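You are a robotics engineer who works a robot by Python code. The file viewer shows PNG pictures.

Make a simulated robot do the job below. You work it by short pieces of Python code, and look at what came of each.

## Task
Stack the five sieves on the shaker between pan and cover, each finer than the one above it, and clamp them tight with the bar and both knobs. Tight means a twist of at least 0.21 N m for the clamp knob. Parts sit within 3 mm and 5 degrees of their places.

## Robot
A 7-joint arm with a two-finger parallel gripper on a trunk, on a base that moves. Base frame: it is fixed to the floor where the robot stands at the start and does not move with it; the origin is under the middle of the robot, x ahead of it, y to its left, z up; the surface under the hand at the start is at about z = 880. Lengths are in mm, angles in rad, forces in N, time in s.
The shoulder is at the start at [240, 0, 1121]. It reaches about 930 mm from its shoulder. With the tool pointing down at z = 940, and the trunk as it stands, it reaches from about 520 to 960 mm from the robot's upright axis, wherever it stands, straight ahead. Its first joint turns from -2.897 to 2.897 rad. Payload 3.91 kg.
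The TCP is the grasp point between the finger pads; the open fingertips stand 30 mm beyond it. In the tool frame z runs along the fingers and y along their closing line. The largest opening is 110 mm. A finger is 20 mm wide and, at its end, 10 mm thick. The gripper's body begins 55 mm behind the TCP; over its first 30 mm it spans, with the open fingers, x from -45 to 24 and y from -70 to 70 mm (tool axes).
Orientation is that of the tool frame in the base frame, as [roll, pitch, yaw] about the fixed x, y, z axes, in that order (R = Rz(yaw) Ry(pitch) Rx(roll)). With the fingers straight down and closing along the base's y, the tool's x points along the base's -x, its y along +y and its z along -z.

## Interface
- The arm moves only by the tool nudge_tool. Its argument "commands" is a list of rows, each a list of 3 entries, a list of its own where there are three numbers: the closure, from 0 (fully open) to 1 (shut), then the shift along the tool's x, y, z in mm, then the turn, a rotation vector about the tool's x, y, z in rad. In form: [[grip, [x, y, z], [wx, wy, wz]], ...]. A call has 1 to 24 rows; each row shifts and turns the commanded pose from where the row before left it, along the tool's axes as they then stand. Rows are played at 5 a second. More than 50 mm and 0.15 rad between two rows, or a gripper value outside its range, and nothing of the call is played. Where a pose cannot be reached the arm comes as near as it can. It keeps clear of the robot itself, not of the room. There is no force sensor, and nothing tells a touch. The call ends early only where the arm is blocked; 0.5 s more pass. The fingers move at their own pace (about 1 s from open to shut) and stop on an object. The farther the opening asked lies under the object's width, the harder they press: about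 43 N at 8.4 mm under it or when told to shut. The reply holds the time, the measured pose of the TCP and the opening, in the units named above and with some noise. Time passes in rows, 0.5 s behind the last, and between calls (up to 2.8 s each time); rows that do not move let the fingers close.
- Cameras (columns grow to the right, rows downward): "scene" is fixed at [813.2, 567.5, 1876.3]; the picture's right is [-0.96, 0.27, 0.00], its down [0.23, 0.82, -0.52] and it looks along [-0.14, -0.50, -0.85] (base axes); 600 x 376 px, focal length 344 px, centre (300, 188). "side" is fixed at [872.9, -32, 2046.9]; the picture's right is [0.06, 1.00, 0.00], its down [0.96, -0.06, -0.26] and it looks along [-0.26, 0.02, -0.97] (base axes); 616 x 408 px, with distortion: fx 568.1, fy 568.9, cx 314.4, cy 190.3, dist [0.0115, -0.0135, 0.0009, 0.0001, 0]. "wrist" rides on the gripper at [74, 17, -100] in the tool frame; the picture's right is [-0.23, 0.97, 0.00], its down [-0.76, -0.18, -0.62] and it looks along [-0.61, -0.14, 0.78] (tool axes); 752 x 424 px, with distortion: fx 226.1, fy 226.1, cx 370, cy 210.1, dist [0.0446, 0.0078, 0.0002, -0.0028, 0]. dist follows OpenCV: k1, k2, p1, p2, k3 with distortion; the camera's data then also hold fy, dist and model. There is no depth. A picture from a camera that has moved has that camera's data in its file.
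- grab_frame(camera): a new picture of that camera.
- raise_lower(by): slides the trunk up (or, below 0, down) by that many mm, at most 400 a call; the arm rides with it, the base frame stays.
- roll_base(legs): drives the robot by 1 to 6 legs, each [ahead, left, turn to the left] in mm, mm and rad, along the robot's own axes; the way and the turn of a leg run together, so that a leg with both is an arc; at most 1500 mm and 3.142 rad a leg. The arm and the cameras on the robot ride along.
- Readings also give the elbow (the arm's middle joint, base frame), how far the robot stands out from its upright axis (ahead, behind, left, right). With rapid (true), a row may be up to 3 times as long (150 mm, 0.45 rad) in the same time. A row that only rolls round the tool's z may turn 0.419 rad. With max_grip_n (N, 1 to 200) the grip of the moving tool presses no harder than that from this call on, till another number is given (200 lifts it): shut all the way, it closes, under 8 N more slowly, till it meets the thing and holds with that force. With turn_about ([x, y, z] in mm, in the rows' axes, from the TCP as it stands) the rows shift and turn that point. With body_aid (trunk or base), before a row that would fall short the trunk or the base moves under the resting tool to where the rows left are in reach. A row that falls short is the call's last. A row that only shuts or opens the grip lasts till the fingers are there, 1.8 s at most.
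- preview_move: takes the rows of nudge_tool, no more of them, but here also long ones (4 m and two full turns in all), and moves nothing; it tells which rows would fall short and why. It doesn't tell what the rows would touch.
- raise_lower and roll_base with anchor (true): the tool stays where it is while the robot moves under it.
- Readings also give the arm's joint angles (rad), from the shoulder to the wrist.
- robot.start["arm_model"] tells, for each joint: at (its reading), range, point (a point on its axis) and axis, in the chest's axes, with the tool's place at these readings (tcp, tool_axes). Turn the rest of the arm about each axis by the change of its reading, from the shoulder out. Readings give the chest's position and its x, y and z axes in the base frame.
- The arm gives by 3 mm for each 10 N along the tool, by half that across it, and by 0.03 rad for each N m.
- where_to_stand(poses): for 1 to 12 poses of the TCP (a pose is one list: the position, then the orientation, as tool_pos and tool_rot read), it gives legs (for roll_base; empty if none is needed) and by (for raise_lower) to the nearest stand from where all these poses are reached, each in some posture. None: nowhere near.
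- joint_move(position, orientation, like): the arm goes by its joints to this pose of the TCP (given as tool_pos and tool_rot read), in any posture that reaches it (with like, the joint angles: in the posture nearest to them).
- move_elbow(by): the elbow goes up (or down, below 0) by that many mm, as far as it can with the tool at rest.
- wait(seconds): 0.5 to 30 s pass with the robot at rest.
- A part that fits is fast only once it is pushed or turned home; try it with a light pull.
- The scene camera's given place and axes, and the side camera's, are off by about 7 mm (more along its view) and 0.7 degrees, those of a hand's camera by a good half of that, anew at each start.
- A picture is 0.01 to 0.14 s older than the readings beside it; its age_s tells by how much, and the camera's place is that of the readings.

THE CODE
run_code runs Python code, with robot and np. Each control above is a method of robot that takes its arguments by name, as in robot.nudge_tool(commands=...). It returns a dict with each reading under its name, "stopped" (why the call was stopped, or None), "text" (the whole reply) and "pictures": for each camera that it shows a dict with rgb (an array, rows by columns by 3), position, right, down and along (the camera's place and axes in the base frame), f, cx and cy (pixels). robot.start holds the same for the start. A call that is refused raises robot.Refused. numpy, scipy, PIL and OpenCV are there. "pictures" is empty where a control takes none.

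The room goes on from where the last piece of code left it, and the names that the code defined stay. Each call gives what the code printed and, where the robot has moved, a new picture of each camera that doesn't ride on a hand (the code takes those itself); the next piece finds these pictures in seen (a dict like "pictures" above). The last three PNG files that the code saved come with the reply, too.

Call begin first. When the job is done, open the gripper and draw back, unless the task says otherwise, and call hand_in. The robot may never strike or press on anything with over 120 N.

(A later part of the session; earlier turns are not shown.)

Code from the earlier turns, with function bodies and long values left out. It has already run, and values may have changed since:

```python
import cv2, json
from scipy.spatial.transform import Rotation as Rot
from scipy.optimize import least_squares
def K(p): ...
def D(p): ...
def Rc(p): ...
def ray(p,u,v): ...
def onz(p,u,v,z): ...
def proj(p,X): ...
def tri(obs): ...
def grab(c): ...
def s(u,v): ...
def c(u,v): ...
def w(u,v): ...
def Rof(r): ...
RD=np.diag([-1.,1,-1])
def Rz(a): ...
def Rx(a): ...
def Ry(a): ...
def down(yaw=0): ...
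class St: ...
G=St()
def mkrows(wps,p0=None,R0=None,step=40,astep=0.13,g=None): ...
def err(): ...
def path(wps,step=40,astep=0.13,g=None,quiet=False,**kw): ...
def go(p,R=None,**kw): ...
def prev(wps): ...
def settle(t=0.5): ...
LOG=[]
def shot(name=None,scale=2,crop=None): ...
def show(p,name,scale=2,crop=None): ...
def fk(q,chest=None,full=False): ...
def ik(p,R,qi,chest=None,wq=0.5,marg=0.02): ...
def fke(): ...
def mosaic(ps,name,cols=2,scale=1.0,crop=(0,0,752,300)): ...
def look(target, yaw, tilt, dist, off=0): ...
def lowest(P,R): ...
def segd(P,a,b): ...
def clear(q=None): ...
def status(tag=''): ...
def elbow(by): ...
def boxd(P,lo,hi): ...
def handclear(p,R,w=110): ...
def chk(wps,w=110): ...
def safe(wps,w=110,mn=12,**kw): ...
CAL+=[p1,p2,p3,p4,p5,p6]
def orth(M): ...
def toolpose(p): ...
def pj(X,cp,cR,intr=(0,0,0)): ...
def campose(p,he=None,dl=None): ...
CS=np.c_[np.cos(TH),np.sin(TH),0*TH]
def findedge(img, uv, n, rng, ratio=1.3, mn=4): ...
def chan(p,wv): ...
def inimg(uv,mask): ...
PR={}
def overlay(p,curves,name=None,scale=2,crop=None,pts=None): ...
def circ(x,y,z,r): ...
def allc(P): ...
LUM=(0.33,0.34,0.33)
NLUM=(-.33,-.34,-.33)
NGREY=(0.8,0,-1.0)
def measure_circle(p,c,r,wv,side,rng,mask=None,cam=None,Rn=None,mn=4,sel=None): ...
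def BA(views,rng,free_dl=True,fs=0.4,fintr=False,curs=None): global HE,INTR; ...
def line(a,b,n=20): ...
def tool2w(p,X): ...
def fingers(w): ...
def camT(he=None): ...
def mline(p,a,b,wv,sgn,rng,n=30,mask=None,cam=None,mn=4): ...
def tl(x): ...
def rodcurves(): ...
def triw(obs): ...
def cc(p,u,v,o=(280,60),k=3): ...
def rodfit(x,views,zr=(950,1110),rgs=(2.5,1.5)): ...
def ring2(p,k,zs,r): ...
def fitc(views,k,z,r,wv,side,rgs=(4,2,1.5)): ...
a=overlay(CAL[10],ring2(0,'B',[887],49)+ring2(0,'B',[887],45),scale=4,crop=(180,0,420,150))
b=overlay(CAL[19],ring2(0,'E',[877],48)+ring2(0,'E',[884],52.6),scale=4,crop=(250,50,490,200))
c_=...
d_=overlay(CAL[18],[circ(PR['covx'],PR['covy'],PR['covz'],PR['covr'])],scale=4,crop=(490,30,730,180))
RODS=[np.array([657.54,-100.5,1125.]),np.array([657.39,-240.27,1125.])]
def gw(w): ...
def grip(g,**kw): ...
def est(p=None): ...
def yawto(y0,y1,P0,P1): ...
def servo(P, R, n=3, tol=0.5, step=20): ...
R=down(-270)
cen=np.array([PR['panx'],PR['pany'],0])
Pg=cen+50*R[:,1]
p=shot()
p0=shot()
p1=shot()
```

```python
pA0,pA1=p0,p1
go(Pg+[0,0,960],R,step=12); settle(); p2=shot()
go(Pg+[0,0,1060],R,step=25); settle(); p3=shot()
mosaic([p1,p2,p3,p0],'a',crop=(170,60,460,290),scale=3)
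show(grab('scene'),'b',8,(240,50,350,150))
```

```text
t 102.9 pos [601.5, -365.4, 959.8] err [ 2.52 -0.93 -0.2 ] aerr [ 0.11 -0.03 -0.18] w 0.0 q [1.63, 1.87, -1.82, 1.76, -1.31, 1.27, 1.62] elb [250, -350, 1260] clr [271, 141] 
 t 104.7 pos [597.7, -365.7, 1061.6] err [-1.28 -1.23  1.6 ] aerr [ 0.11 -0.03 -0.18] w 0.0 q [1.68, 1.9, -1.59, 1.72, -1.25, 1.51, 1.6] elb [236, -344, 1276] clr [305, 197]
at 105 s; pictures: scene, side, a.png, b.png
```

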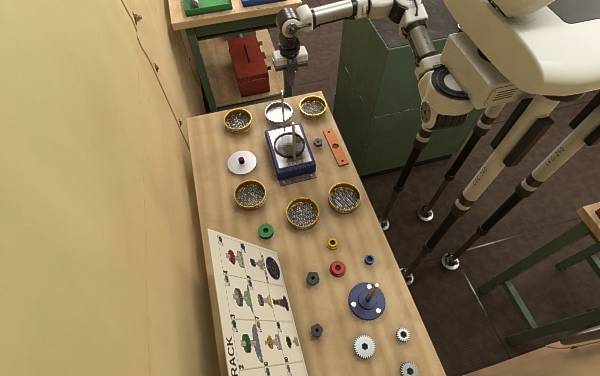

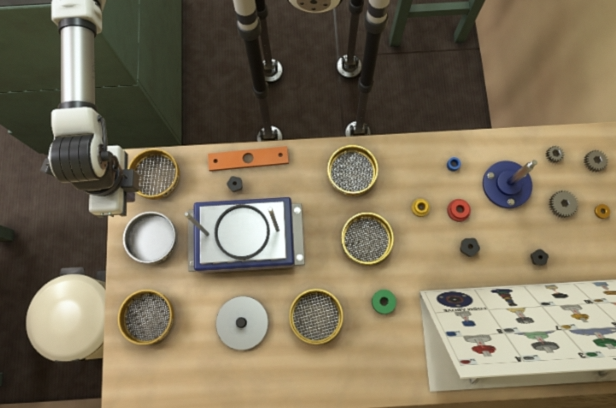

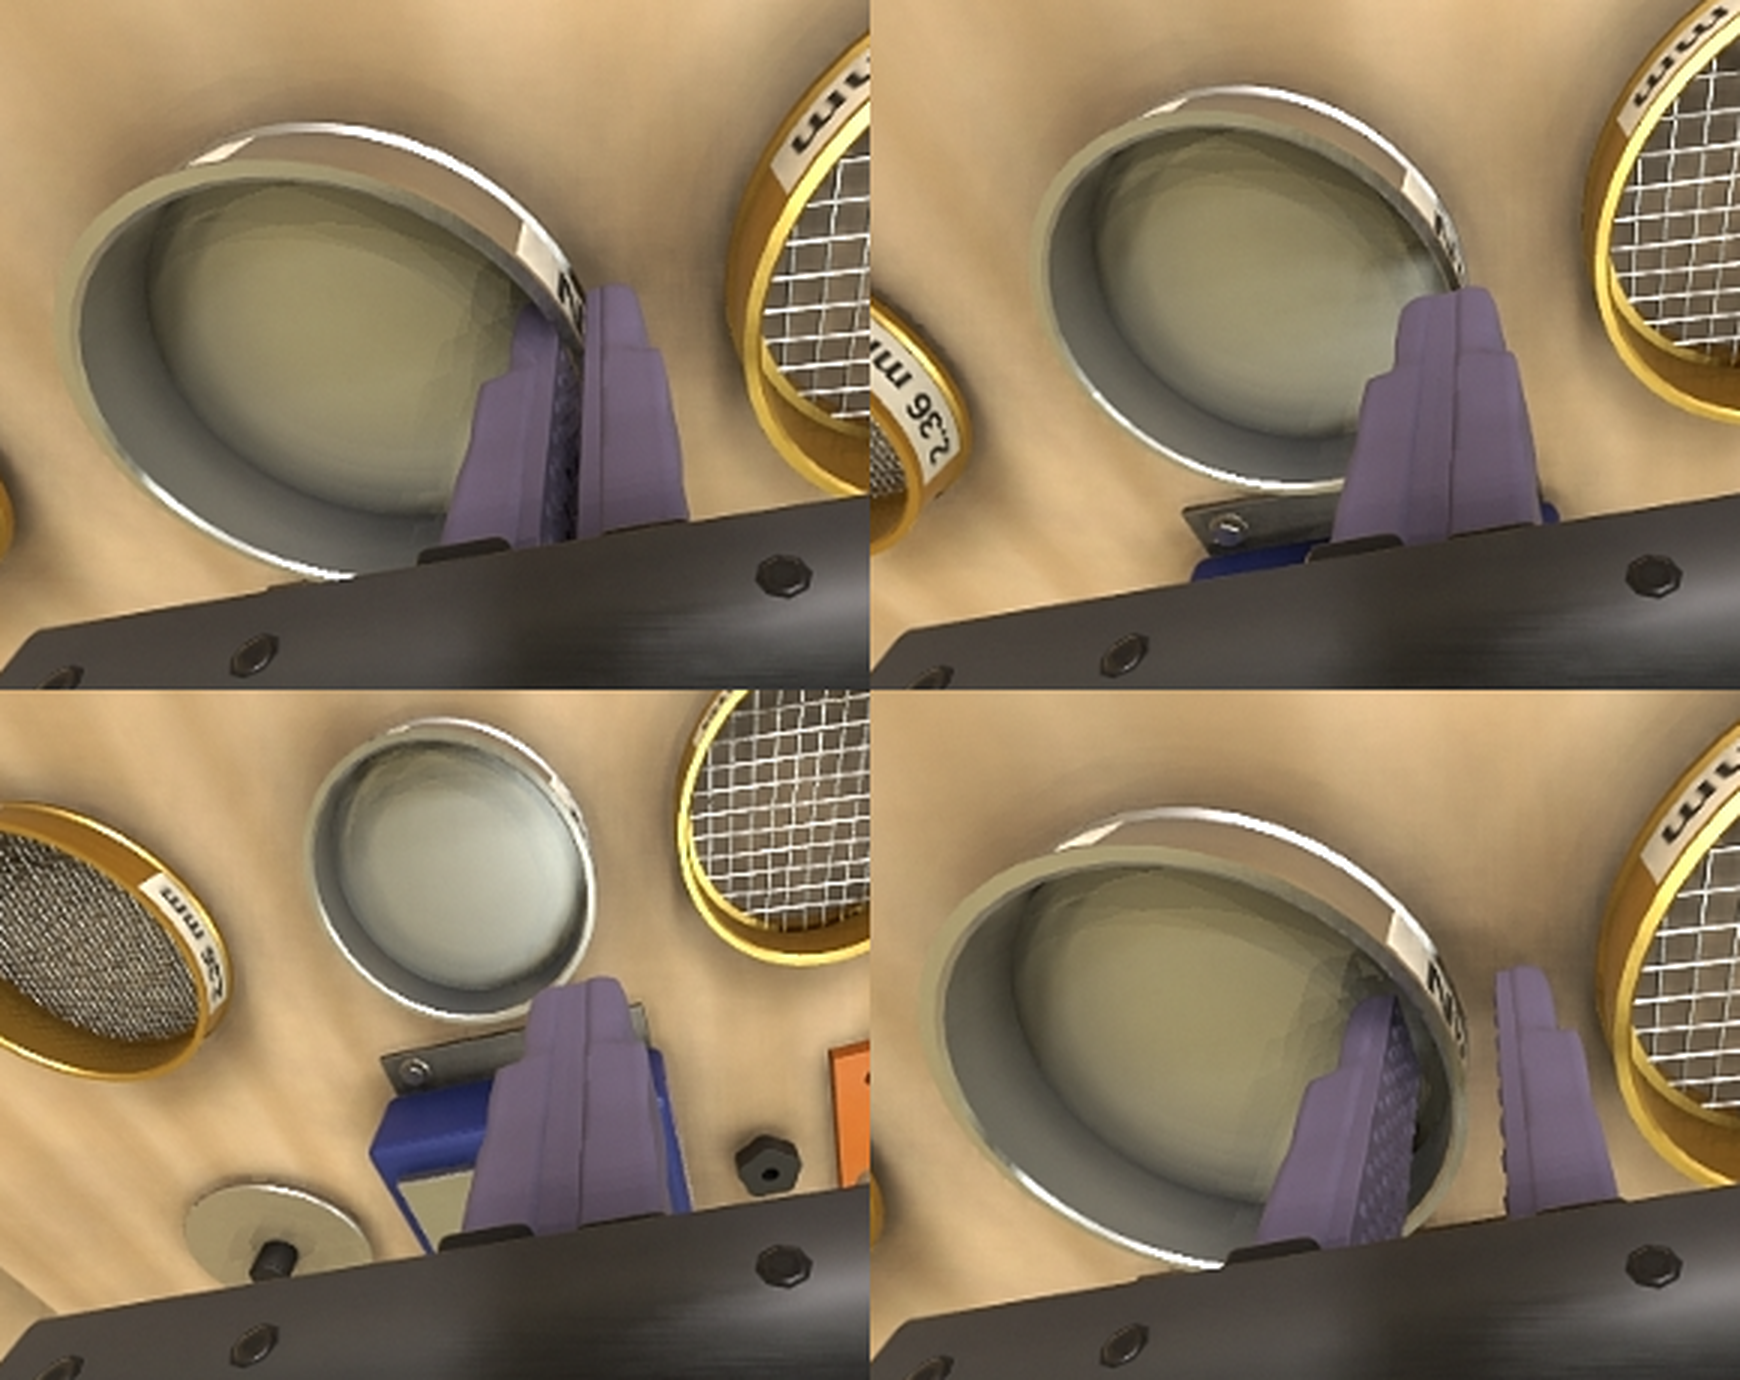

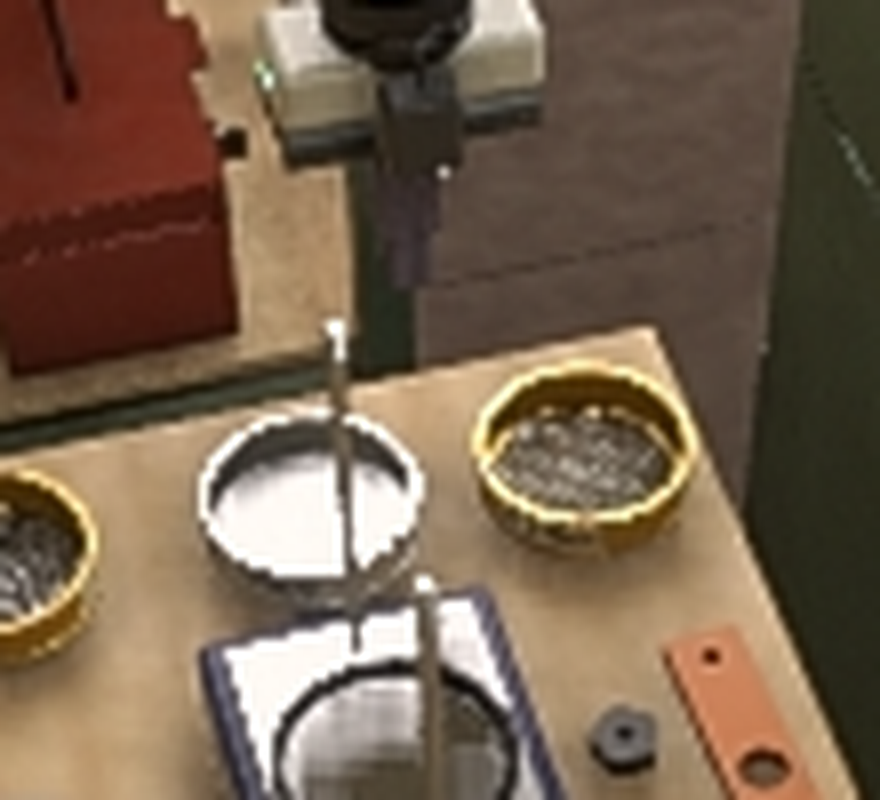

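```python
grip(gw(20))
go(Pg+[0,0,950],R,step=30); servo(Pg+[0,0,950],R,n=2); settle(); pb=shot()
GM0=np.zeros((424,752),np.uint8)
cv2.fillPoly(GM0,[np.array([[0,424],[128,332],[180,267],[542,211],[597,272],[752,410],[752,424]])],1)
def gmask(w,dil=5):
    m=GM0.copy(); ct,cR=camT()
    for s_ in(-1,1):
        for (z0,z1,th) in[(30,10,10.5),(13,-55,15.5),(-20,-55,21)]:
            X=np.array([[x,s_*(w/2+y),z] for x in(-10.5,10.5) for y in(-0.5,th) for z in(z0,z1)],float)
            cv2.fillConvexPoly(m,cv2.convexHull(np.round(pj(X,ct,cR)).astype(np.int32)),1)
    return cv2.dilate(m,np.ones((dil,dil),np.uint8))
def fitrim(p,c0,feats,rgs=(4,2.5,1.5),free=(0,1,2),tilt0=(0,0),cam=None,mask=None,verbose=True):
    # feats: (dz,r,channel,side); x=(cx,cy,cz,tiltx,tilty)
    cam=campose(p) if cam is None else cam; mask=gmask(p['r']['gripper_width']) if mask is None else mask
    x=np.r_[c0,tilt0].astype(float); free=list(free)
    def geo(x):
        Rn=Rot.from_rotvec(np.radians([x[3],x[4],0])).as_matrix(); return Rn
    for rg in rgs:
        Rn=geo(x); Ms=[(ft,measure_circle(p,x[:3]+Rn[:,2]*ft[0],ft[1],ft[2],ft[3],rg,mask,cam,Rn)) for ft in feats]; Ms=[m for m in Ms if m[1]]
        def f(y):
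            xx=x.copy(); xx[free]=y; Rn=geo(xx)
            return np.concatenate([((pj(xx[:3]+Rn[:,2]*ft[0]+ft[1]*CS[i]@Rn.T,*cam)-uv)*n).sum(1) for ft,(i,uv,n) in Ms])
        s_=least_squares(f,x[free],loss='cauchy',f_scale=max(0.3,rg/5)); x[free]=s_.x
    if verbose: print('fit',x,'med',np.median(abs(s_.fun)).round(2),'n',[len(m[1][0]) for m in Ms])
    p['pts']=np.vstack([m[1][1] for m in Ms])
    return x
FS=[(0,52.6,(-0.5,0,1.0),'far'),(0,49.0,(1.0,0,-1.0),'near')]
FP=[(0,52.6,NGREY,'far'),(0,49.0,LUM,'all')]
for p in [pA0,pA1,p2,p3,pb]:
    fitrim(p,[PR['panx'],PR['pany'],909.4],FP); fitrim(p,[PR['Ax'],PR['Ay'],909.4],FS)
overlay(pb,[],'a',3,(170,20,600,260),pts=pb['pts'])
```

```text
grip t 105.9 pos [597.8, -365.6, 1061.4] err [-1.18 -1.13  1.4 ] aerr [ 0.11  0.09 -0.18] w 20.1 q [1.68, 1.9, -1.59, 1.72, -1.25, 1.51, 1.6] elb [238, -342, 1281] clr [305, 196] 
 t 107.2 pos [600.0, -364.8, 951.0] err [ 1.02 -0.33  1.  ] aerr [ 0.17  0.09 -0.18] w 20.1 q [1.65, 1.75, -1.74, 1.76, -1.42, 1.37, 1.65] elb [245, -358, 1223] clr [273, 141] 
  servo e [-0.16  0.53 -0.52] a [-0.06 -0.05  0.18]
  servo e [-0.23 -0.03 -0.03] a [-0.07 -0.06  0.14]
fit [ 647.73 -363.87  908.59    0.      0.  ] med 0.2 n [28, 67]
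fit [ 513.44 -358.52  909.74    0.      0.  ] med 0.29 n [34, 24]
fit [ 648.43 -363.59  907.59    0.      0.  ] med 0.34 n [17, 49]
fit [ 513.48 -358.5   909.79    0.      0.  ] med 0.29 n [39, 24]
fit [ 651.42 -363.54  908.47    0.      0.  ] med 0.24 n [27, 61]
fit [ 515.15 -358.42  910.34    0.      0.  ] med 0.2 n [45, 24]
fit [ 648.97 -363.84  908.95    0.      0.  ] med 0.23 n [48, 83]
fit [ 511.32 -357.    898.34    0.      0.  ] med 0.35 n [50, 26]
fit [ 650.71 -363.14  908.68    0.      0.  ] med 0.22 n [29, 63]
fit [ 514.22 -358.68  910.47    0.      0.  ] med 0.42 n [54, 23]
at 109 s; pictures: scene, side, a.png
```

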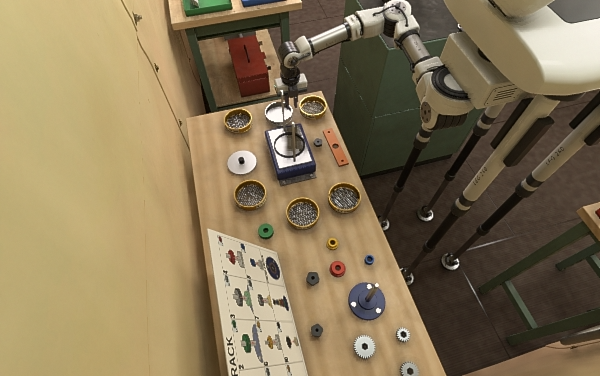

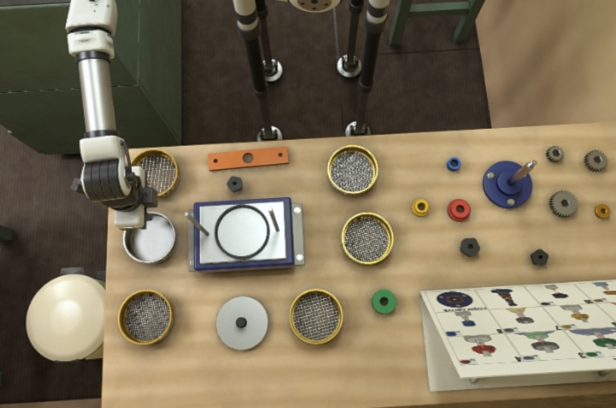

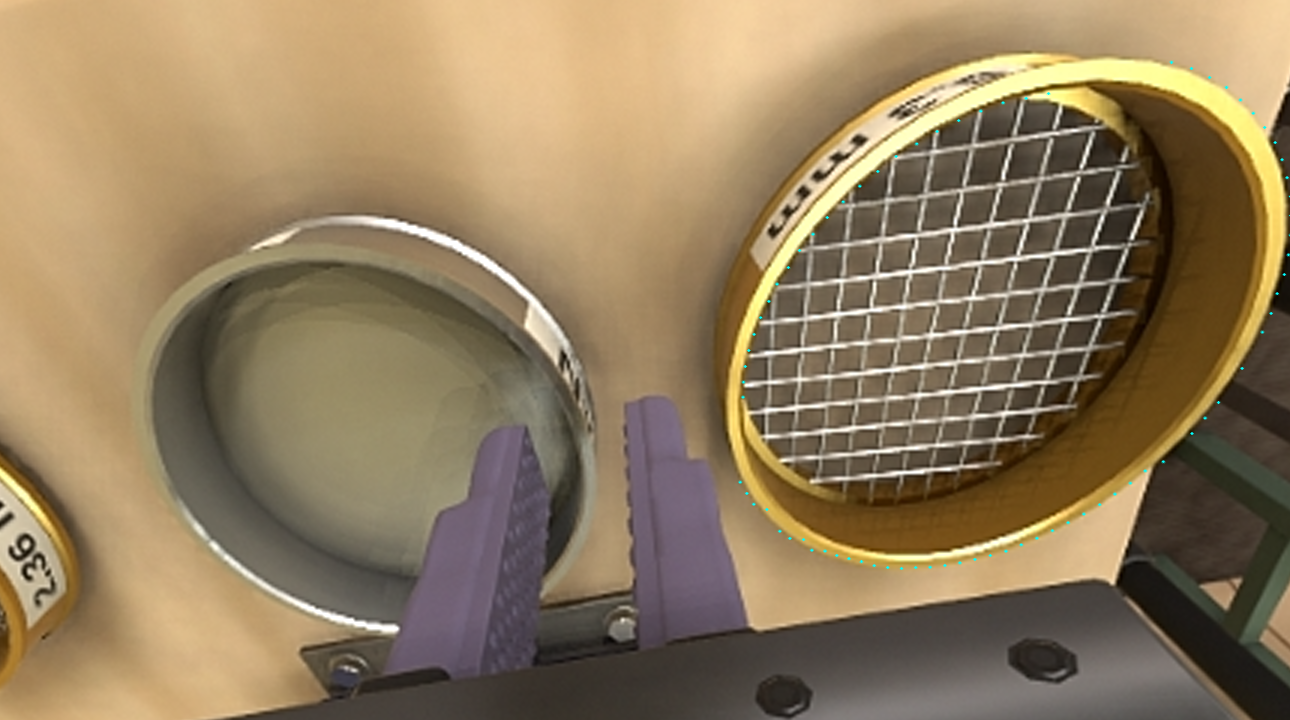

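```python
cen=np.array([650.5,-363.7,0]); Pg=cen+50*R[:,1]
go(Pg+[0,0,920.5],R,step=10); settle(); q0_=shot(); print(toolpose(q0_)[0])
grip(1.0); settle(1.0); ps=[shot()]; status()
for dz in (2,4,7,10,14):
    go(Pg+[0,0,920.5+dz],R); ps.append(shot())
    if G.r['gripper_width']<1: break
for p in ps: fitrim(p,[cen[0],cen[1],909],FP,free=(0,1,2,3,4))
mosaic(ps,'a',cols=3,crop=(170,70,420,270),scale=2.4)
```

```text
t 110.2 pos [601.4, -363.2, 922.0] err [0.9 0.5 1.5] aerr [ 0.17  0.09 -0.18] w 20.1 q [1.64, 1.72, -1.79, 1.76, -1.46, 1.33, 1.66] elb [248, -360, 1207] clr [269, 136] 
[ 599.7  -363.94  921.62]
grip t 111.4 pos [601.4, -363.2, 921.9] err [0.9 0.5 1.4] aerr [ 0.11  0.09 -0.18] w 3.5 q [1.64, 1.72, -1.79, 1.76, -1.46, 1.33, 1.66] elb [248, -360, 1207] clr [269, 136] 
 t 112.4 pos [601.4, -363.2, 921.9] err [0.9 0.5 1.4] aerr [ 0.11  0.09 -0.18] w 3.5 q [1.64, 1.72, -1.79, 1.76, -1.46, 1.33, 1.66] elb [248, -360, 1207] clr [269, 136] 
 t 112.9 pos [601.3, -362.4, 921.3] err [ 0.8  1.3 -1.2] aerr [ 0.11  0.15 -0.18] w 3.5 q [1.64, 1.72, -1.79, 1.76, -1.46, 1.33, 1.66] elb [248, -360, 1207] clr [269, 135] 
 t 113.6 pos [601.0, -363.0, 925.2] err [0.5 0.7 0.7] aerr [ 0.11  0.15 -0.18] w 3.5 q [1.64, 1.72, -1.78, 1.76, -1.46, 1.34, 1.66] elb [251, -357, 1212] clr [269, 135] 
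 t 114.4 pos [601.2, -362.6, 927.4] err [ 0.7  1.1 -0.1] aerr [ 0.11  0.15 -0.18] w 3.5 q [1.64, 1.73, -1.78, 1.76, -1.45, 1.34, 1.66] elb [247, -360, 1212] clr [270, 136] 
 t 114.9 pos [601.7, -362.6, 931.0] err [1.2 1.1 0.5] aerr [ 0.11  0.15 -0.18] w 3.5 q [1.64, 1.73, -1.78, 1.76, -1.45, 1.34, 1.66] elb [251, -357, 1217] clr [269, 135] 
 t 115.6 pos [601.5, -364.3, 934.2] err [ 1.  -0.6 -0.3] aerr [ 0.11  0.09 -0.18] w 3.5 q [1.64, 1.74, -1.77, 1.76, -1.44, 1.35, 1.65] elb [249, -359, 1213] clr [270, 137] 
fit [ 651.3  -363.63  906.23    1.1    -0.28] med 0.24 n [18, 52]
fit [ 652.41 -362.39  905.93    0.74   -0.85] med 0.22 n [20, 52]
fit [ 644.78 -364.49  917.14   -2.71   -0.32] med 0.21 n [15, 46]
fit [ 643.55 -364.53  922.74    4.2     3.83] med 0.5 n [15, 24]
fit [ 650.69 -362.05  913.48    3.48   -1.92] med 0.37 n [23, 22]
fit [ 647.95 -364.9   911.53   -6.59    6.52] med 0.28 n [3, 17]
at 116 s; pictures: scene, side, a.png
```

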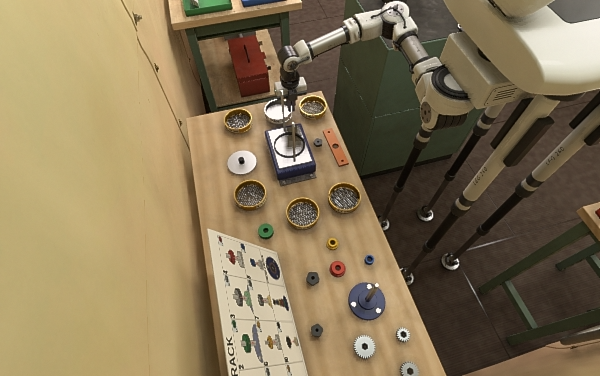

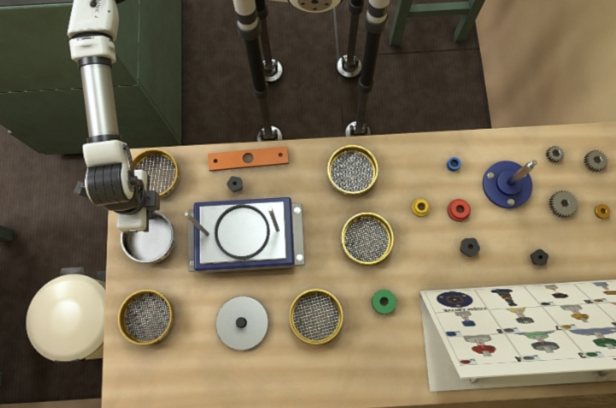

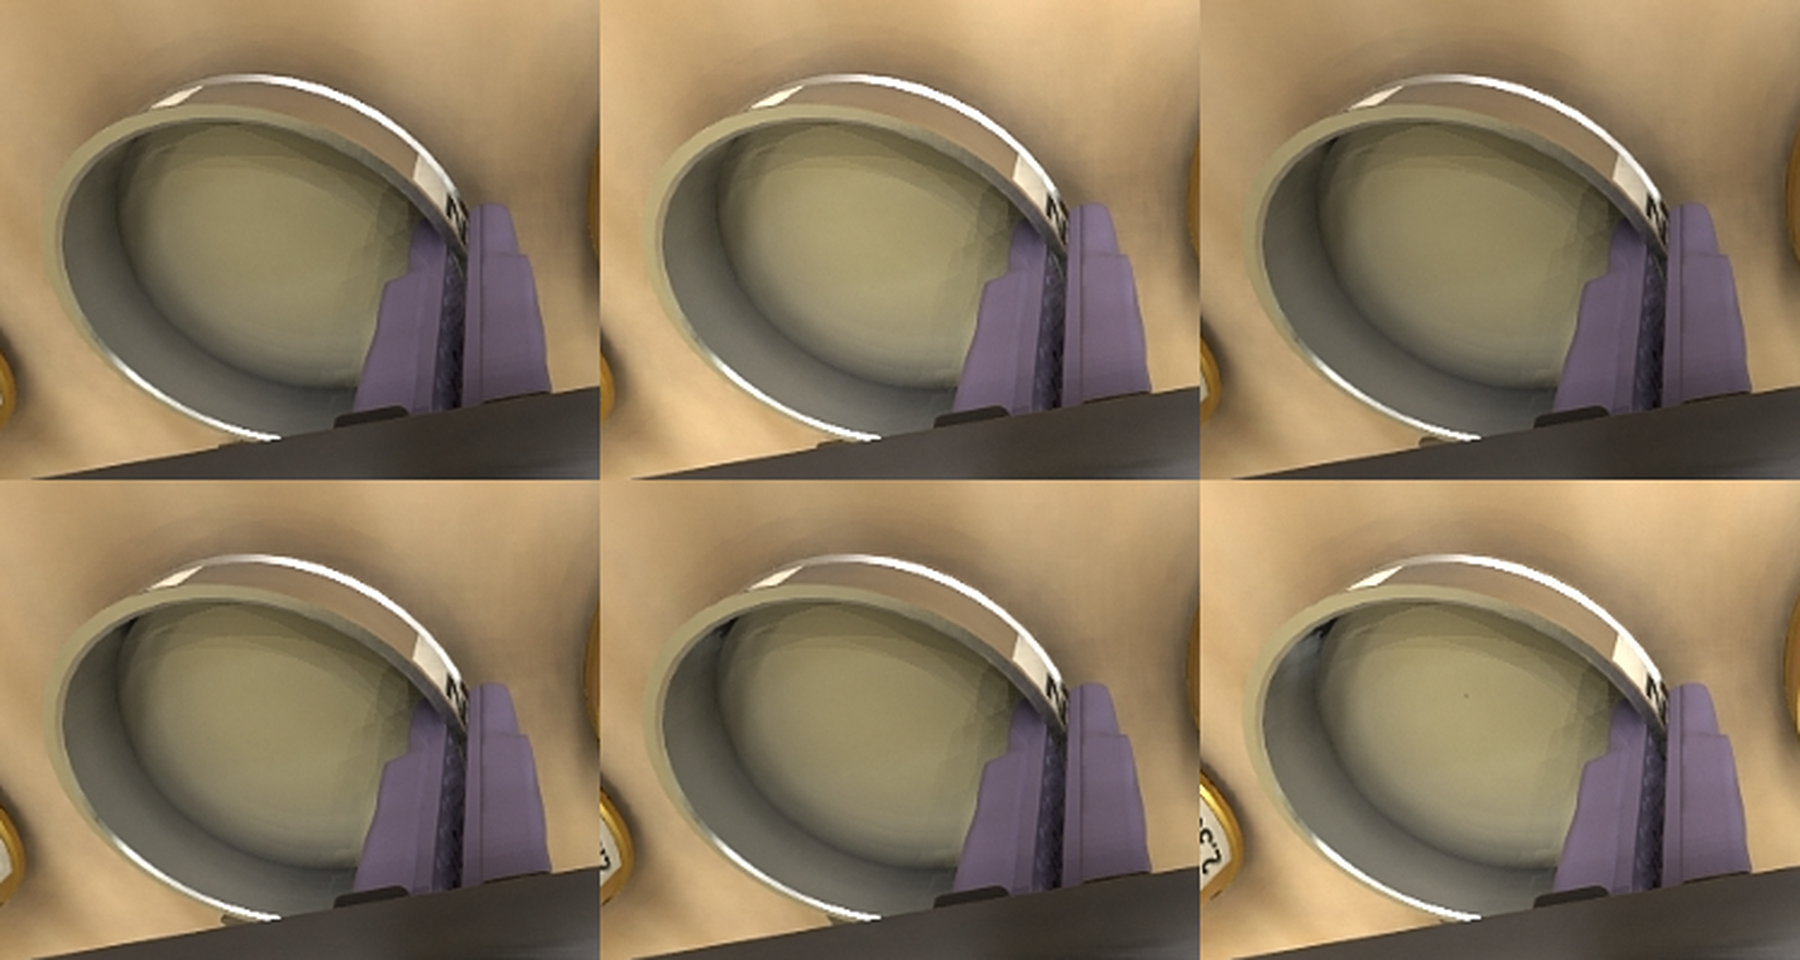

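```python
def camTool(): return camT()
def held(p,feats,c0=(0,-50,12.),free=(0,1,2,3,4),tilt0=(0,0),**kw):
    # pose of the held part in an upright tool frame (x=-tool x, y=tool y, z=-tool z)
    ct,cR=camT(); return fitrim(p,np.array(c0)*[-1,1,-1],feats,cam=(RD@ct,RD@cR),free=free,tilt0=tilt0,**kw)
def slip(pa,pb,box=(185,100,330,255)):
    a=cv2.cvtColor(pa['rgb'],cv2.COLOR_RGB2GRAY).astype(np.float32);b=cv2.cvtColor(pb['rgb'],cv2.COLOR_RGB2GRAY).astype(np.float32)
    out=[]
    for (u,v) in [(243,112),(345,145),(222,228)]:
        s_=cv2.phaseCorrelate(a[v-14:v+14,u-14:u+14].copy(),b[v-14:v+14,u-14:u+14].copy(),cv2.createHanningWindow((28,28),cv2.CV_32F))[0]; out+=list(s_)
    return np.array(out)
ref=ps[0]
for p in ps: print(slip(ref,p))
go(Pg+[0,0,925],R,step=4); settle(3); p=shot(); print(slip(ref,p))
for i in range(2):
    go(Pg+[0,0,937],R,step=12); p=shot(); print(slip(ref,p))
    go(Pg+[0,0,925],R,step=12); p=shot(); print(slip(ref,p))
xh=held(p,FP,c0=(0,-50,14)); held(p,FP,c0=(0,-50,14),free=(0,1,2)); held(q0_,FP,c0=(0,-50,14));held(q0_,FP,c0=(0,-50,14),free=(0,1,2))
overlay(p,[],'a',5,(170,70,420,270),pts=p['pts'])
```

```text
[0. 0. 0. 0. 0. 0.]
[-0.17  0.08 -0.04  0.01 -0.36 -0.34]
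[-0.14 -0.04 -0.04 -0.18 -0.35 -0.17]
[ 0.11 -0.14 -0.06 -0.22 -0.04 -0.21]
[ 0.08 -0.16 -0.16 -0.07 -0.13 -0.23]
[-0.07 -0.06  0.01 -0.14 -0.42 -0.11]
 t 116.4 pos [600.9, -362.1, 925.4] err [0.4 1.6 0.4] aerr [ 0.17  0.15 -0.18] w 3.5 q [1.64, 1.72, -1.78, 1.76, -1.46, 1.34, 1.66] elb [249, -360, 1210] clr [269, 136] 
[-0.03 -0.2  -0.08 -0.21 -0.3  -0.32]
 t 120.0 pos [599.5, -364.6, 937.5] err [-1.  -0.9  0.5] aerr [ 0.11  0.09 -0.18] w 3.5 q [1.65, 1.74, -1.77, 1.76, -1.44, 1.35, 1.65] elb [245, -357, 1216] clr [271, 138] 
[-0.02 -0.03 -0.06 -0.26 -0.31 -0.3 ]
 t 120.6 pos [600.4, -364.4, 925.5] err [-0.1 -0.7  0.5] aerr [ 0.11  0.15 -0.18] w 3.5 q [1.65, 1.73, -1.78, 1.76, -1.45, 1.34, 1.66] elb [248, -358, 1213] clr [271, 137] 
[-0.07 -0.2  -0.03 -0.14 -0.27 -0.25]
 t 121.2 pos [600.9, -365.0, 937.3] err [ 0.4 -1.3  0.3] aerr [ 0.17  0.09 -0.18] w 3.5 q [1.65, 1.74, -1.77, 1.76, -1.44, 1.35, 1.65] elb [243, -356, 1217] clr [272, 139] 
[ 0.21 -0.26 -0.13 -0.18 -0.28 -0.03]
 t 121.8 pos [599.4, -364.1, 924.1] err [-1.1 -0.4 -0.9] aerr [ 0.17  0.15 -0.18] w 3.5 q [1.65, 1.73, -1.79, 1.76, -1.45, 1.33, 1.66] elb [248, -359, 1213] clr [271, 138] 
[ 0.06 -0.14 -0.09 -0.14 -0.36 -0.18]
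fit [  0.6  -51.87 -15.62  -0.23  -1.08] med 0.23 n [18, 53]
fit [  0.73 -50.57 -14.17   0.     0.  ] med 0.22 n [19, 53]
fit [ -0.39 -50.15 -12.67   0.96   0.06] med 0.28 n [26, 64]
fit [  0.41 -50.35 -13.62   0.     0.  ] med 0.22 n [24, 66]
at 122 s; pictures: scene, side, a.png
```

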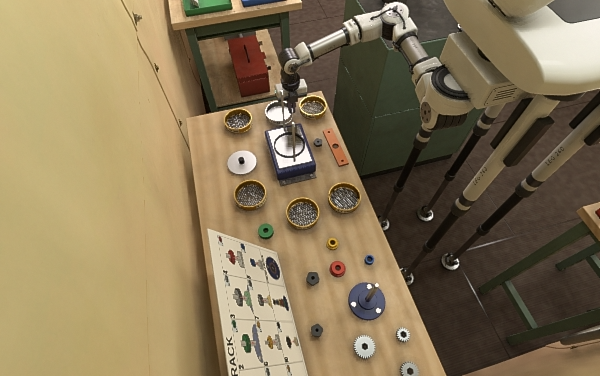

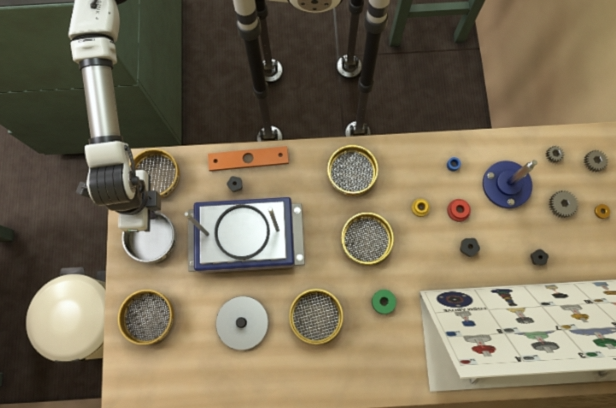

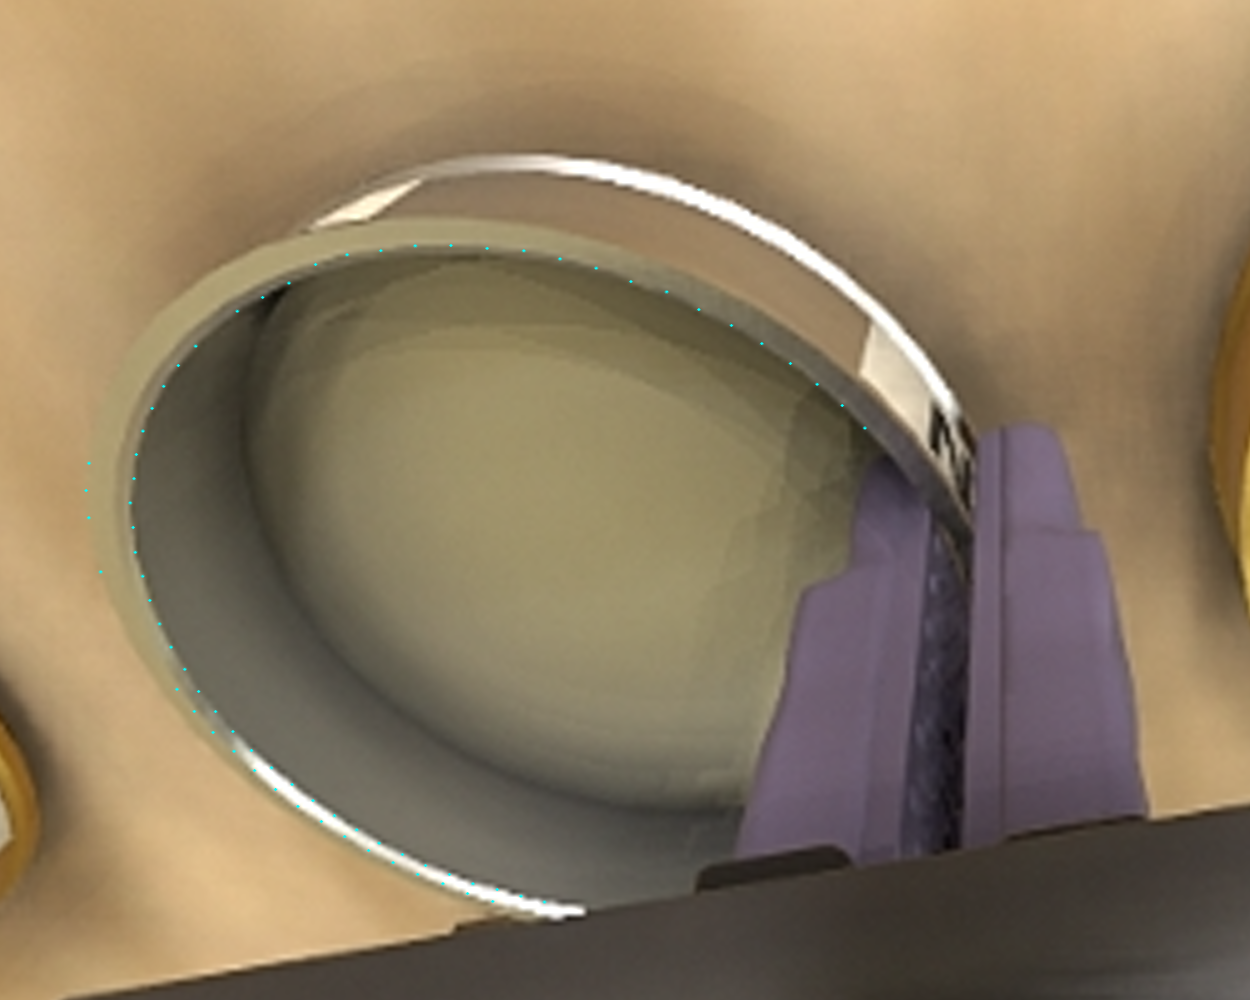

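```python
RP=down(-270); CEN=np.array([657.45,-170.4,0])
def chkheld(wps,off=(0,-50.5),r=53):
    _,poses=mkrows(wps,step=5,astep=0.05); d=1e9
    for p,R in poses:
        c=p+R@np.array([off[0],off[1],0])
        if p[2]-48<1127: d=min(d,min(np.linalg.norm(c[:2]-ro[:2]) for ro in RODS)-r-4)
    return round(d,1)
def heldc(xh,t,R): return t+R@(RD@xh[:3])
go(Pg+[0,0,945],R,step=6); go(Pg+[0,0,1003],R,step=15)
p=shot(); print(slip(ref,p))
wps=[([525,-350,1003],RP),([525,-170,1003],RP)]; print(chk(wps,4),chkheld(wps))
assert G.r['gripper_width']>2
safe(wps,w=4,step=20)
wps=[([607,-170.4,1003],RP)]; print(chk(wps,4),chkheld(wps))
safe(wps,w=4,step=15); settle(); p=shot(); print(slip(ref,p))
overlay(p,rodcurves()+[circ(657.42,-170.4,PR['ringzt'],54.8),circ(657.42,-170.4,PR['ringzt'],49)],'a',2.5,(60,0,660,300))
```

```text
t 123.1 pos [601.9, -363.6, 945.5] err [1.4 0.1 0.5] aerr [ 0.11  0.15 -0.18] w 3.5 q [1.65, 1.75, -1.76, 1.76, -1.42, 1.36, 1.65] elb [248, -357, 1223] clr [271, 138] 
 t 124.2 pos [601.2, -363.4, 1002.3] err [ 0.7  0.3 -0.7] aerr [ 0.11  0.15 -0.18] w 3.5 q [1.66, 1.83, -1.67, 1.76, -1.33, 1.43, 1.63] elb [241, -352, 1252] clr [282, 160] 
[ 0.15  0.15 -0.09 -0.22 -0.34  0.06]
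(np.float64(53.4), 'body') 24.9
 t 127.1 pos [523.6, -170.9, 1003.7] err [-1.4 -0.9  0.7] aerr [ 0.11  0.15 -0.18] w 3.5 q [1.76, 1.86, -1.53, 2.38, -1.34, 1.39, 2.18] elb [210, -345, 1267] clr [172, 172] 
(np.float64(18.8), 'body') 12.9
 t 128.8 pos [606.0, -171.0, 1002.1] err [-1.  -0.6 -0.9] aerr [-0.   -0.26 -0.07] w 3.5 q [1.52, 1.84, -1.59, 2.15, -1.35, 1.4, 2.18] elb [290, -346, 1260] clr [120, 120] 
[ 0.09  0.07 -0.13 -0.32 -5.62 -1.68]
at 129 s; pictures: scene, side, a.png
```

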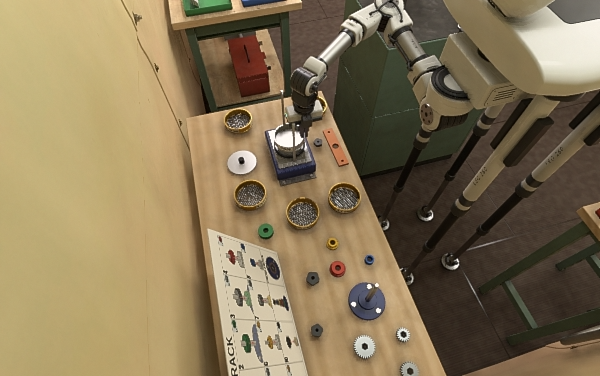

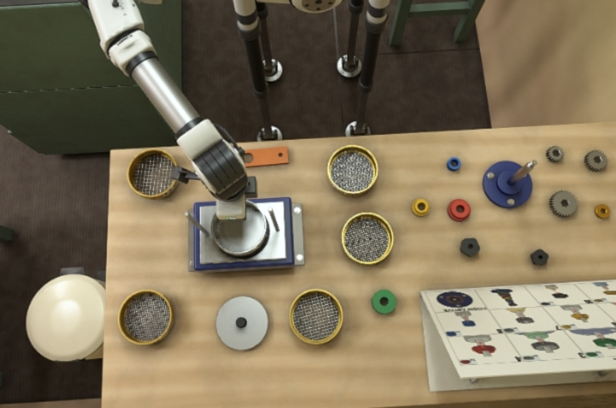

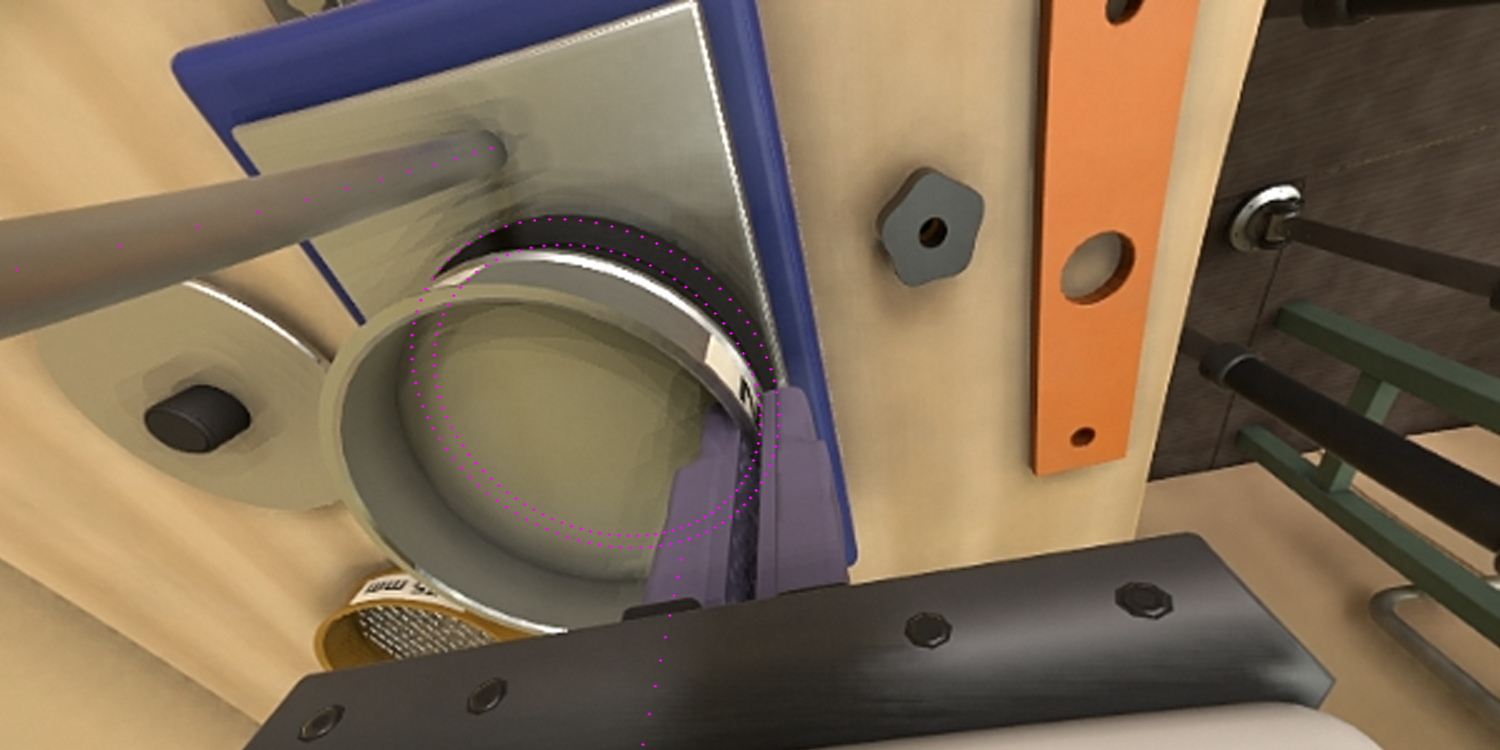

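```python
pH=p
LN={}
def fitline(name,a,b,out,wv,views,inside=True,rgs=(5,3,1.5),fixz=False,mn=8):
    a=np.array(a,float);b=np.array(b,float);out=np.array(out,float)
    x=np.zeros(3); L=lambda x:(a+out*x[0]+[0,0,x[2]],b+out*x[1]+[0,0,x[2]])
    for rg in rgs:
        Ms=[(p,mline(p,*L(x),wv,out,rg,30,mn=mn)) for p in views if (not inside) or (campose(p)[0]-a)@out<-3]; Ms=[m for m in Ms if m[1]]
        def f(x):
            A,B=L(x); return np.r_[np.concatenate([((pj(A+t[:,None]*(B-A),*campose(p))-uv)*n).sum(1) for p,(t,uv,n) in Ms]),x[2]*(100 if fixz else 0.01)]
        s_=least_squares(f,x,loss='cauchy',f_scale=max(0.3,rg/5)); x=s_.x
    print(name,*L(x),'med',np.median(abs(s_.fun)).round(2),len(s_.fun),len(Ms)); LN[name]=(*L(x),out,wv)
def onzw(p,u,v,z):
    cp,cR=campose(p); n=cv2.undistortPointsIter(np.array([[[u,v]]],float),K(p),D(p),None,None,(3,100,1e-9))[0,0]; d=cR@np.r_[n,1]; return cp+d*(z-cp[2])/d[2]
def pk(u,v): return (u+.5)/2.5-.5+60,(v+.5)/2.5-.5
print(onzw(pH,*pk(231,127),935.5),onzw(pH,*pk(694,2),935.5),onzw(pH,*pk(1037,474),887),onzw(pH,*pk(1126,456),887),onzw(pH,*pk(1050,5),887),onzw(pH,*pk(1196,5),887))
NB=(1,0,-1); PB=(-1,0,1)
fitline('plR',[610,-255.4,935.5],[705,-255.4,935.5],[0,-1,0],(-1,0,0),CAL)
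fitline('plL',[610,-85.4,935.5],[705,-85.4,935.5],[0,1,0],(-1,0,0),CAL)
fitline('plF',[714,-250,935.5],[714,-90,935.5],[1,0,0],(-1,0,0),CAL)
fitline('plN',[601,-250,935.5],[601,-90,935.5],[-1,0,0],(-1,0,0),CAL)
fitline('barN',[475.5,-235,887],[467,-85,887],[-1,0,0],(-1,1,0),CAL)
fitline('barF',[510.5,-235,887],[502,-85,887],[1,0,0],(-1,1,0),CAL)
```

```text
[ 713.51 -254.71  935.5 ] [ 600.52 -253.83  935.5 ] [502.19 -74.47 887.  ] [465.2 -75.6 887. ] [ 509.66 -233.89  887.  ] [ 471.73 -223.59  887.  ]
plR [ 610.   -254.95  934.95] [ 705.   -254.67  934.95] med 0.15 286 13
plL [610.   -86.53 935.08] [705.   -86.59 935.08] med 0.1 170 6
plF [ 714.85 -250.    935.09] [714.85 -90.   935.09] med 0.16 193 10
plN [ 599.61 -250.    933.41] [599.58 -90.   933.41] med 0.12 241 10
barN [ 471.62 -235.    887.25] [465.64 -85.   887.25] med 0.13 307 14
Traceback (most recent call last):
  File "code28", line 22, in <module>
    fitline('barF',[510.5,-235,887],[502,-85,887],[1,0,0],(-1,1,0),CAL)
    ~~~~~~~^^^^^^^^^^^^^^^^^^^^^^^^^^^^^^^^^^^^^^^^^^^^^^^^^^^^^^^^^^^^
  File "code28", line 10, in fitline
    s_=least_squares(f,x,loss='cauchy',f_scale=max(0.3,rg/5)); x=s_.x
  File "code28", line 9, in f
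    A,B=L(x); return np.r_[np.concatenate([((pj(A+t[:,None]*(B-A),*campose(p))-uv)*n).sum(1) for p,(t,uv,n) in Ms]),x[2]*(100 if fixz else 0.01)]
                           ~~~~~~~~~~~~~~^^^^^^^^^^^^^^^^^^^^^^^^^^^^^^^^^^^^^^^^^^^^^^^^^^^^^^^^^^^^^^^^^^^^^^^^^^
ValueError: need at least one array to concatenate
at 129 s; pictures: none, as the robot has not moved
```

```python
def diskmask(p,cen,r,z0,z1,m,cam=None):
    cam=campose(p) if cam is None else cam
    X=np.vstack([circ(cen[0],cen[1],z,r) for z in(z0,z1)]); X=X[((X-cam[0])@cam[1])[:,2]>10]
    if len(X)>3: cv2.fillConvexPoly(m,cv2.convexHull(np.clip(np.round(pj(X,*cam)),-3000,3000).astype(np.int32)),1)
def localize(p,lines=('plR','plF','barN'),top=None,ring=True,extra=None,verbose=True,rods=(1,)):
    m=gmask(p['r']['gripper_width']); p['dl']=np.zeros(6)
    if top is not None: diskmask(p,CEN,54,944,top,m)
    if extra is not None: m|=extra
    m2=m.copy()
    for ro in RODS:
        cp,cR=campose(p)
        for z in range(935,1125,10):
            X=np.vstack([circ(ro[0],ro[1],zz,5.5)[::6] for zz in(z,z+10)]); d=(X-cp)@cR
            if (d[:,2]/np.linalg.norm(d,axis=1)).min()>0.35: cv2.fillConvexPoly(m2,cv2.convexHull(np.round(pj(X,cp,cR)).astype(np.int32)),1)
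    sg=np.array([.6,.6,.5,.06,.06,.06]); x=np.zeros(6)
    for rg in(3,1.5):
        Ms=[]; cp=campose(p)[0]
        for k in lines:
            a,b,out,wv=LN[k]; r_=mline(p,a,b,wv,out,rg,40,mask=m2,mn=8)
            if r_: Ms.append((k,a+r_[0][:,None]*(b-a),r_[1],r_[2]))
        if ring:
            c_=np.array([PR['ringx'],PR['ringy'],PR['ringzb']]); r_=measure_circle(p,c_,PR['ringro'],LUM,'near',rg,m2)
            if r_: Ms.append(('ring',c_+PR['ringro']*CS[r_[0]],r_[1],r_[2]))
        for j in rods:
            ro=RODS[j]; d=np.r_[ro[:2]-cp[:2],0]; dist=np.linalg.norm(d); d/=dist; t=np.array([-d[1],d[0],0])
            for s_ in(-1,1):
                a=np.r_[ro[:2],945]+s_*3.85*t; b=a+[0,0,160]; r_=mline(p,a,b,(1,0,0),s_*t,rg,30,mask=m,mn=6)
                if r_: Ms.append(('rod',a+r_[0][:,None]*(b-a),r_[1],r_[2]))
        def res(x):
            cam=campose(p,dl=x); return [((pj(X,*cam)-uv)*n).sum(1) for k,X,uv,n in Ms]
        def f(x):
            r=np.concatenate(res(x)) if Ms else np.zeros(1); return np.r_[np.sign(r)*np.sqrt(np.log1p((r/0.4)**2))*0.7,x/sg]
        x=least_squares(f,x+1e-3,x_scale=sg,diff_step=None).x; p['dl']=x
    p['pts']=np.vstack([m_[2] for m_ in Ms]) if Ms else np.zeros((0,2))
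    if verbose: print('  loc dl',x,[(m_[0],len(r),round(float(np.median(r)),2)) for m_,r in zip(Ms,res(x))])
    t,R=p['T']; return t+x[:3],Rot.from_rotvec(np.radians(x[3:])).as_matrix()@R
t,Rm=localize(pH,top=992); pts=pH['pts']; print(t)
xh=held(pH,FP,c0=(0,-50.5,14),free=(0,1,2),rgs=(2,1.5)); held(pH,FP,c0=(0,-50.5,14),rgs=(2,1.5))
print(heldc(xh,t,Rm))
overlay(pH,[],'a',2.5,(60,0,660,300),pts=np.vstack([pts,pH['pts']]))
```

```text
loc dl [ 0.14 -0.34 -0.11  0.13  0.07  0.04] [('plR', 38, -0.33), ('plF', 5, 0.08), ('barN', 36, 0.03), ('ring', 23, 0.04), ('rod', 17, 0.22), ('rod', 18, -0.49)]
[ 605.6  -171.4  1003.05]
fit [  0.79 -50.58 -14.14   0.     0.  ] med 0.13 n [12, 48]
fit [  1.   -51.38 -15.31  -0.56  -0.38] med 0.16 n [13, 50]
[ 656.23 -170.6   989.07]
at 129 s; pictures: a.png
```

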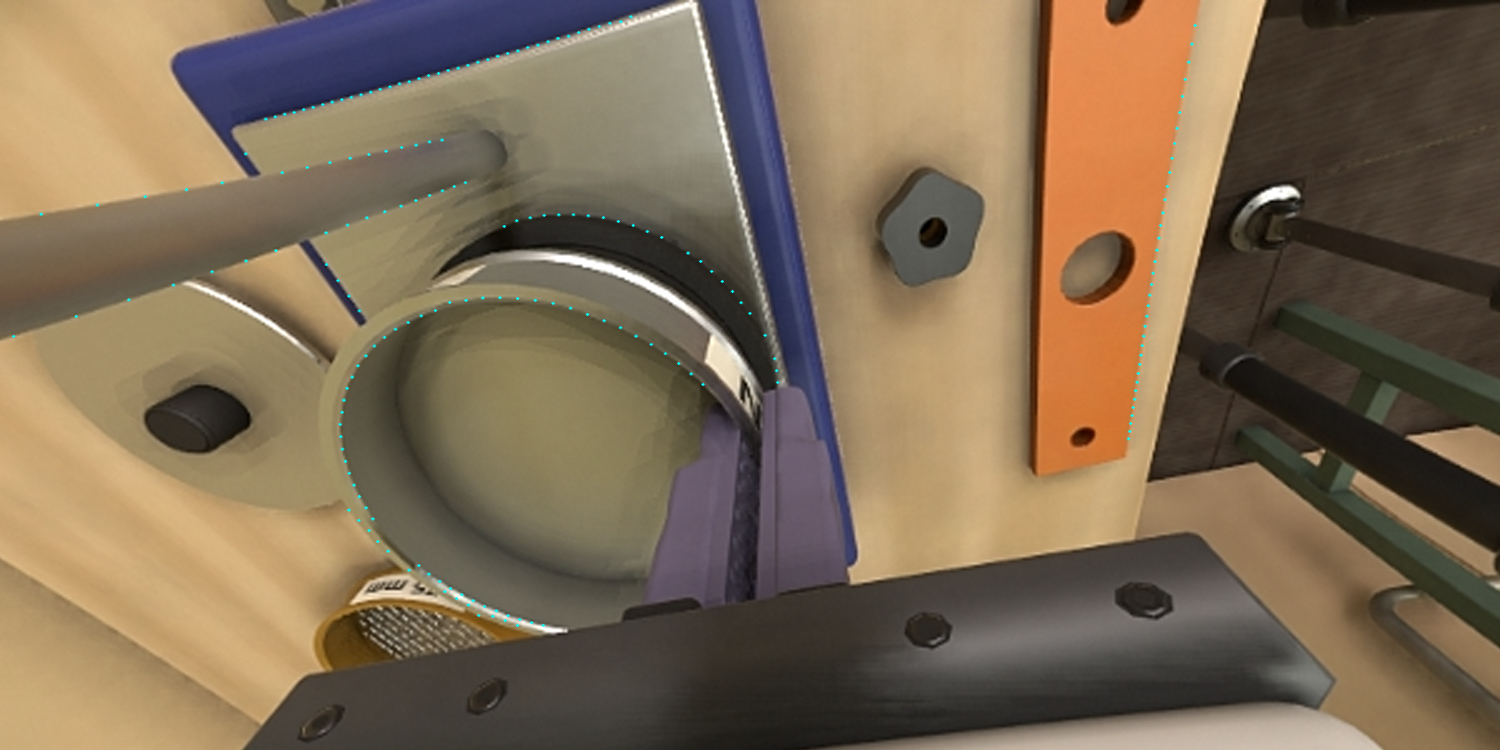

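```python
def align(xh,target,zrim,n=4,tol=0.35,R=None,**kw):
    R=RP if R is None else R
    for i in range(n+1):
        settle(); p=shot(); t,Rm=localize(p,top=toolpose(p)[0][2]-10,verbose=False,**kw); c=heldc(xh,t,Rm); e=np.r_[target[:2],zrim]-c
        a=Rot.from_matrix(R@Rm.T).as_rotvec()
        print('  part at',c,'e',e,'tilt',np.degrees(a),'w',G.r['gripper_width'])
        if (np.linalg.norm(e[:2])<tol and abs(e[2])<1) or i==n: break
        dR=Rot.from_rotvec([a[0],a[1],0] if np.degrees(np.linalg.norm(a[:2]))>0.3 else [0,0,0]).as_matrix()
        go(G.p+e*[0.9,0.9,0.9],dR@G.R,quiet=True,step=6)
    return p,c
def lower(xh,dzs,**kw):
    out=[]
    for dz in dzs:
        go(G.p+[0,0,-dz],quiet=True,step=2); settle(); p=shot(); t,Rm=localize(p,top=toolpose(p)[0][2]-10,verbose=False,**kw); c=heldc(xh,t,Rm)
        print('  cmd z',G.p[2].round(1),'tcp',t,'part',c,'tilt',np.degrees(Rot.from_matrix(Rm@RP.T).as_rotvec()),'slip',slip(ref,p)[:4]); out.append(p)
    return out
xh=np.array([0.7,-50.5,-14.1])
p,c=align(xh,CEN,978); print(G.p)
show(p,'a',4,(150,40,450,270))
```

```text
part at [ 656.15 -170.7   989.07] e [  1.3    0.3  -11.07] tilt [-0.11  0.16  0.03] w 3.5
  part at [ 657.37 -170.33  979.23] e [ 0.08 -0.07 -1.23] tilt [-0.12  0.19  0.07] w 3.5
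  part at [ 657.3  -170.32  977.79] e [ 0.15 -0.08  0.21] tilt [-0.11  0.2   0.05] w 3.5
[ 608.25 -170.2   991.92]
at 132 s; pictures: scene, side, a.png
```

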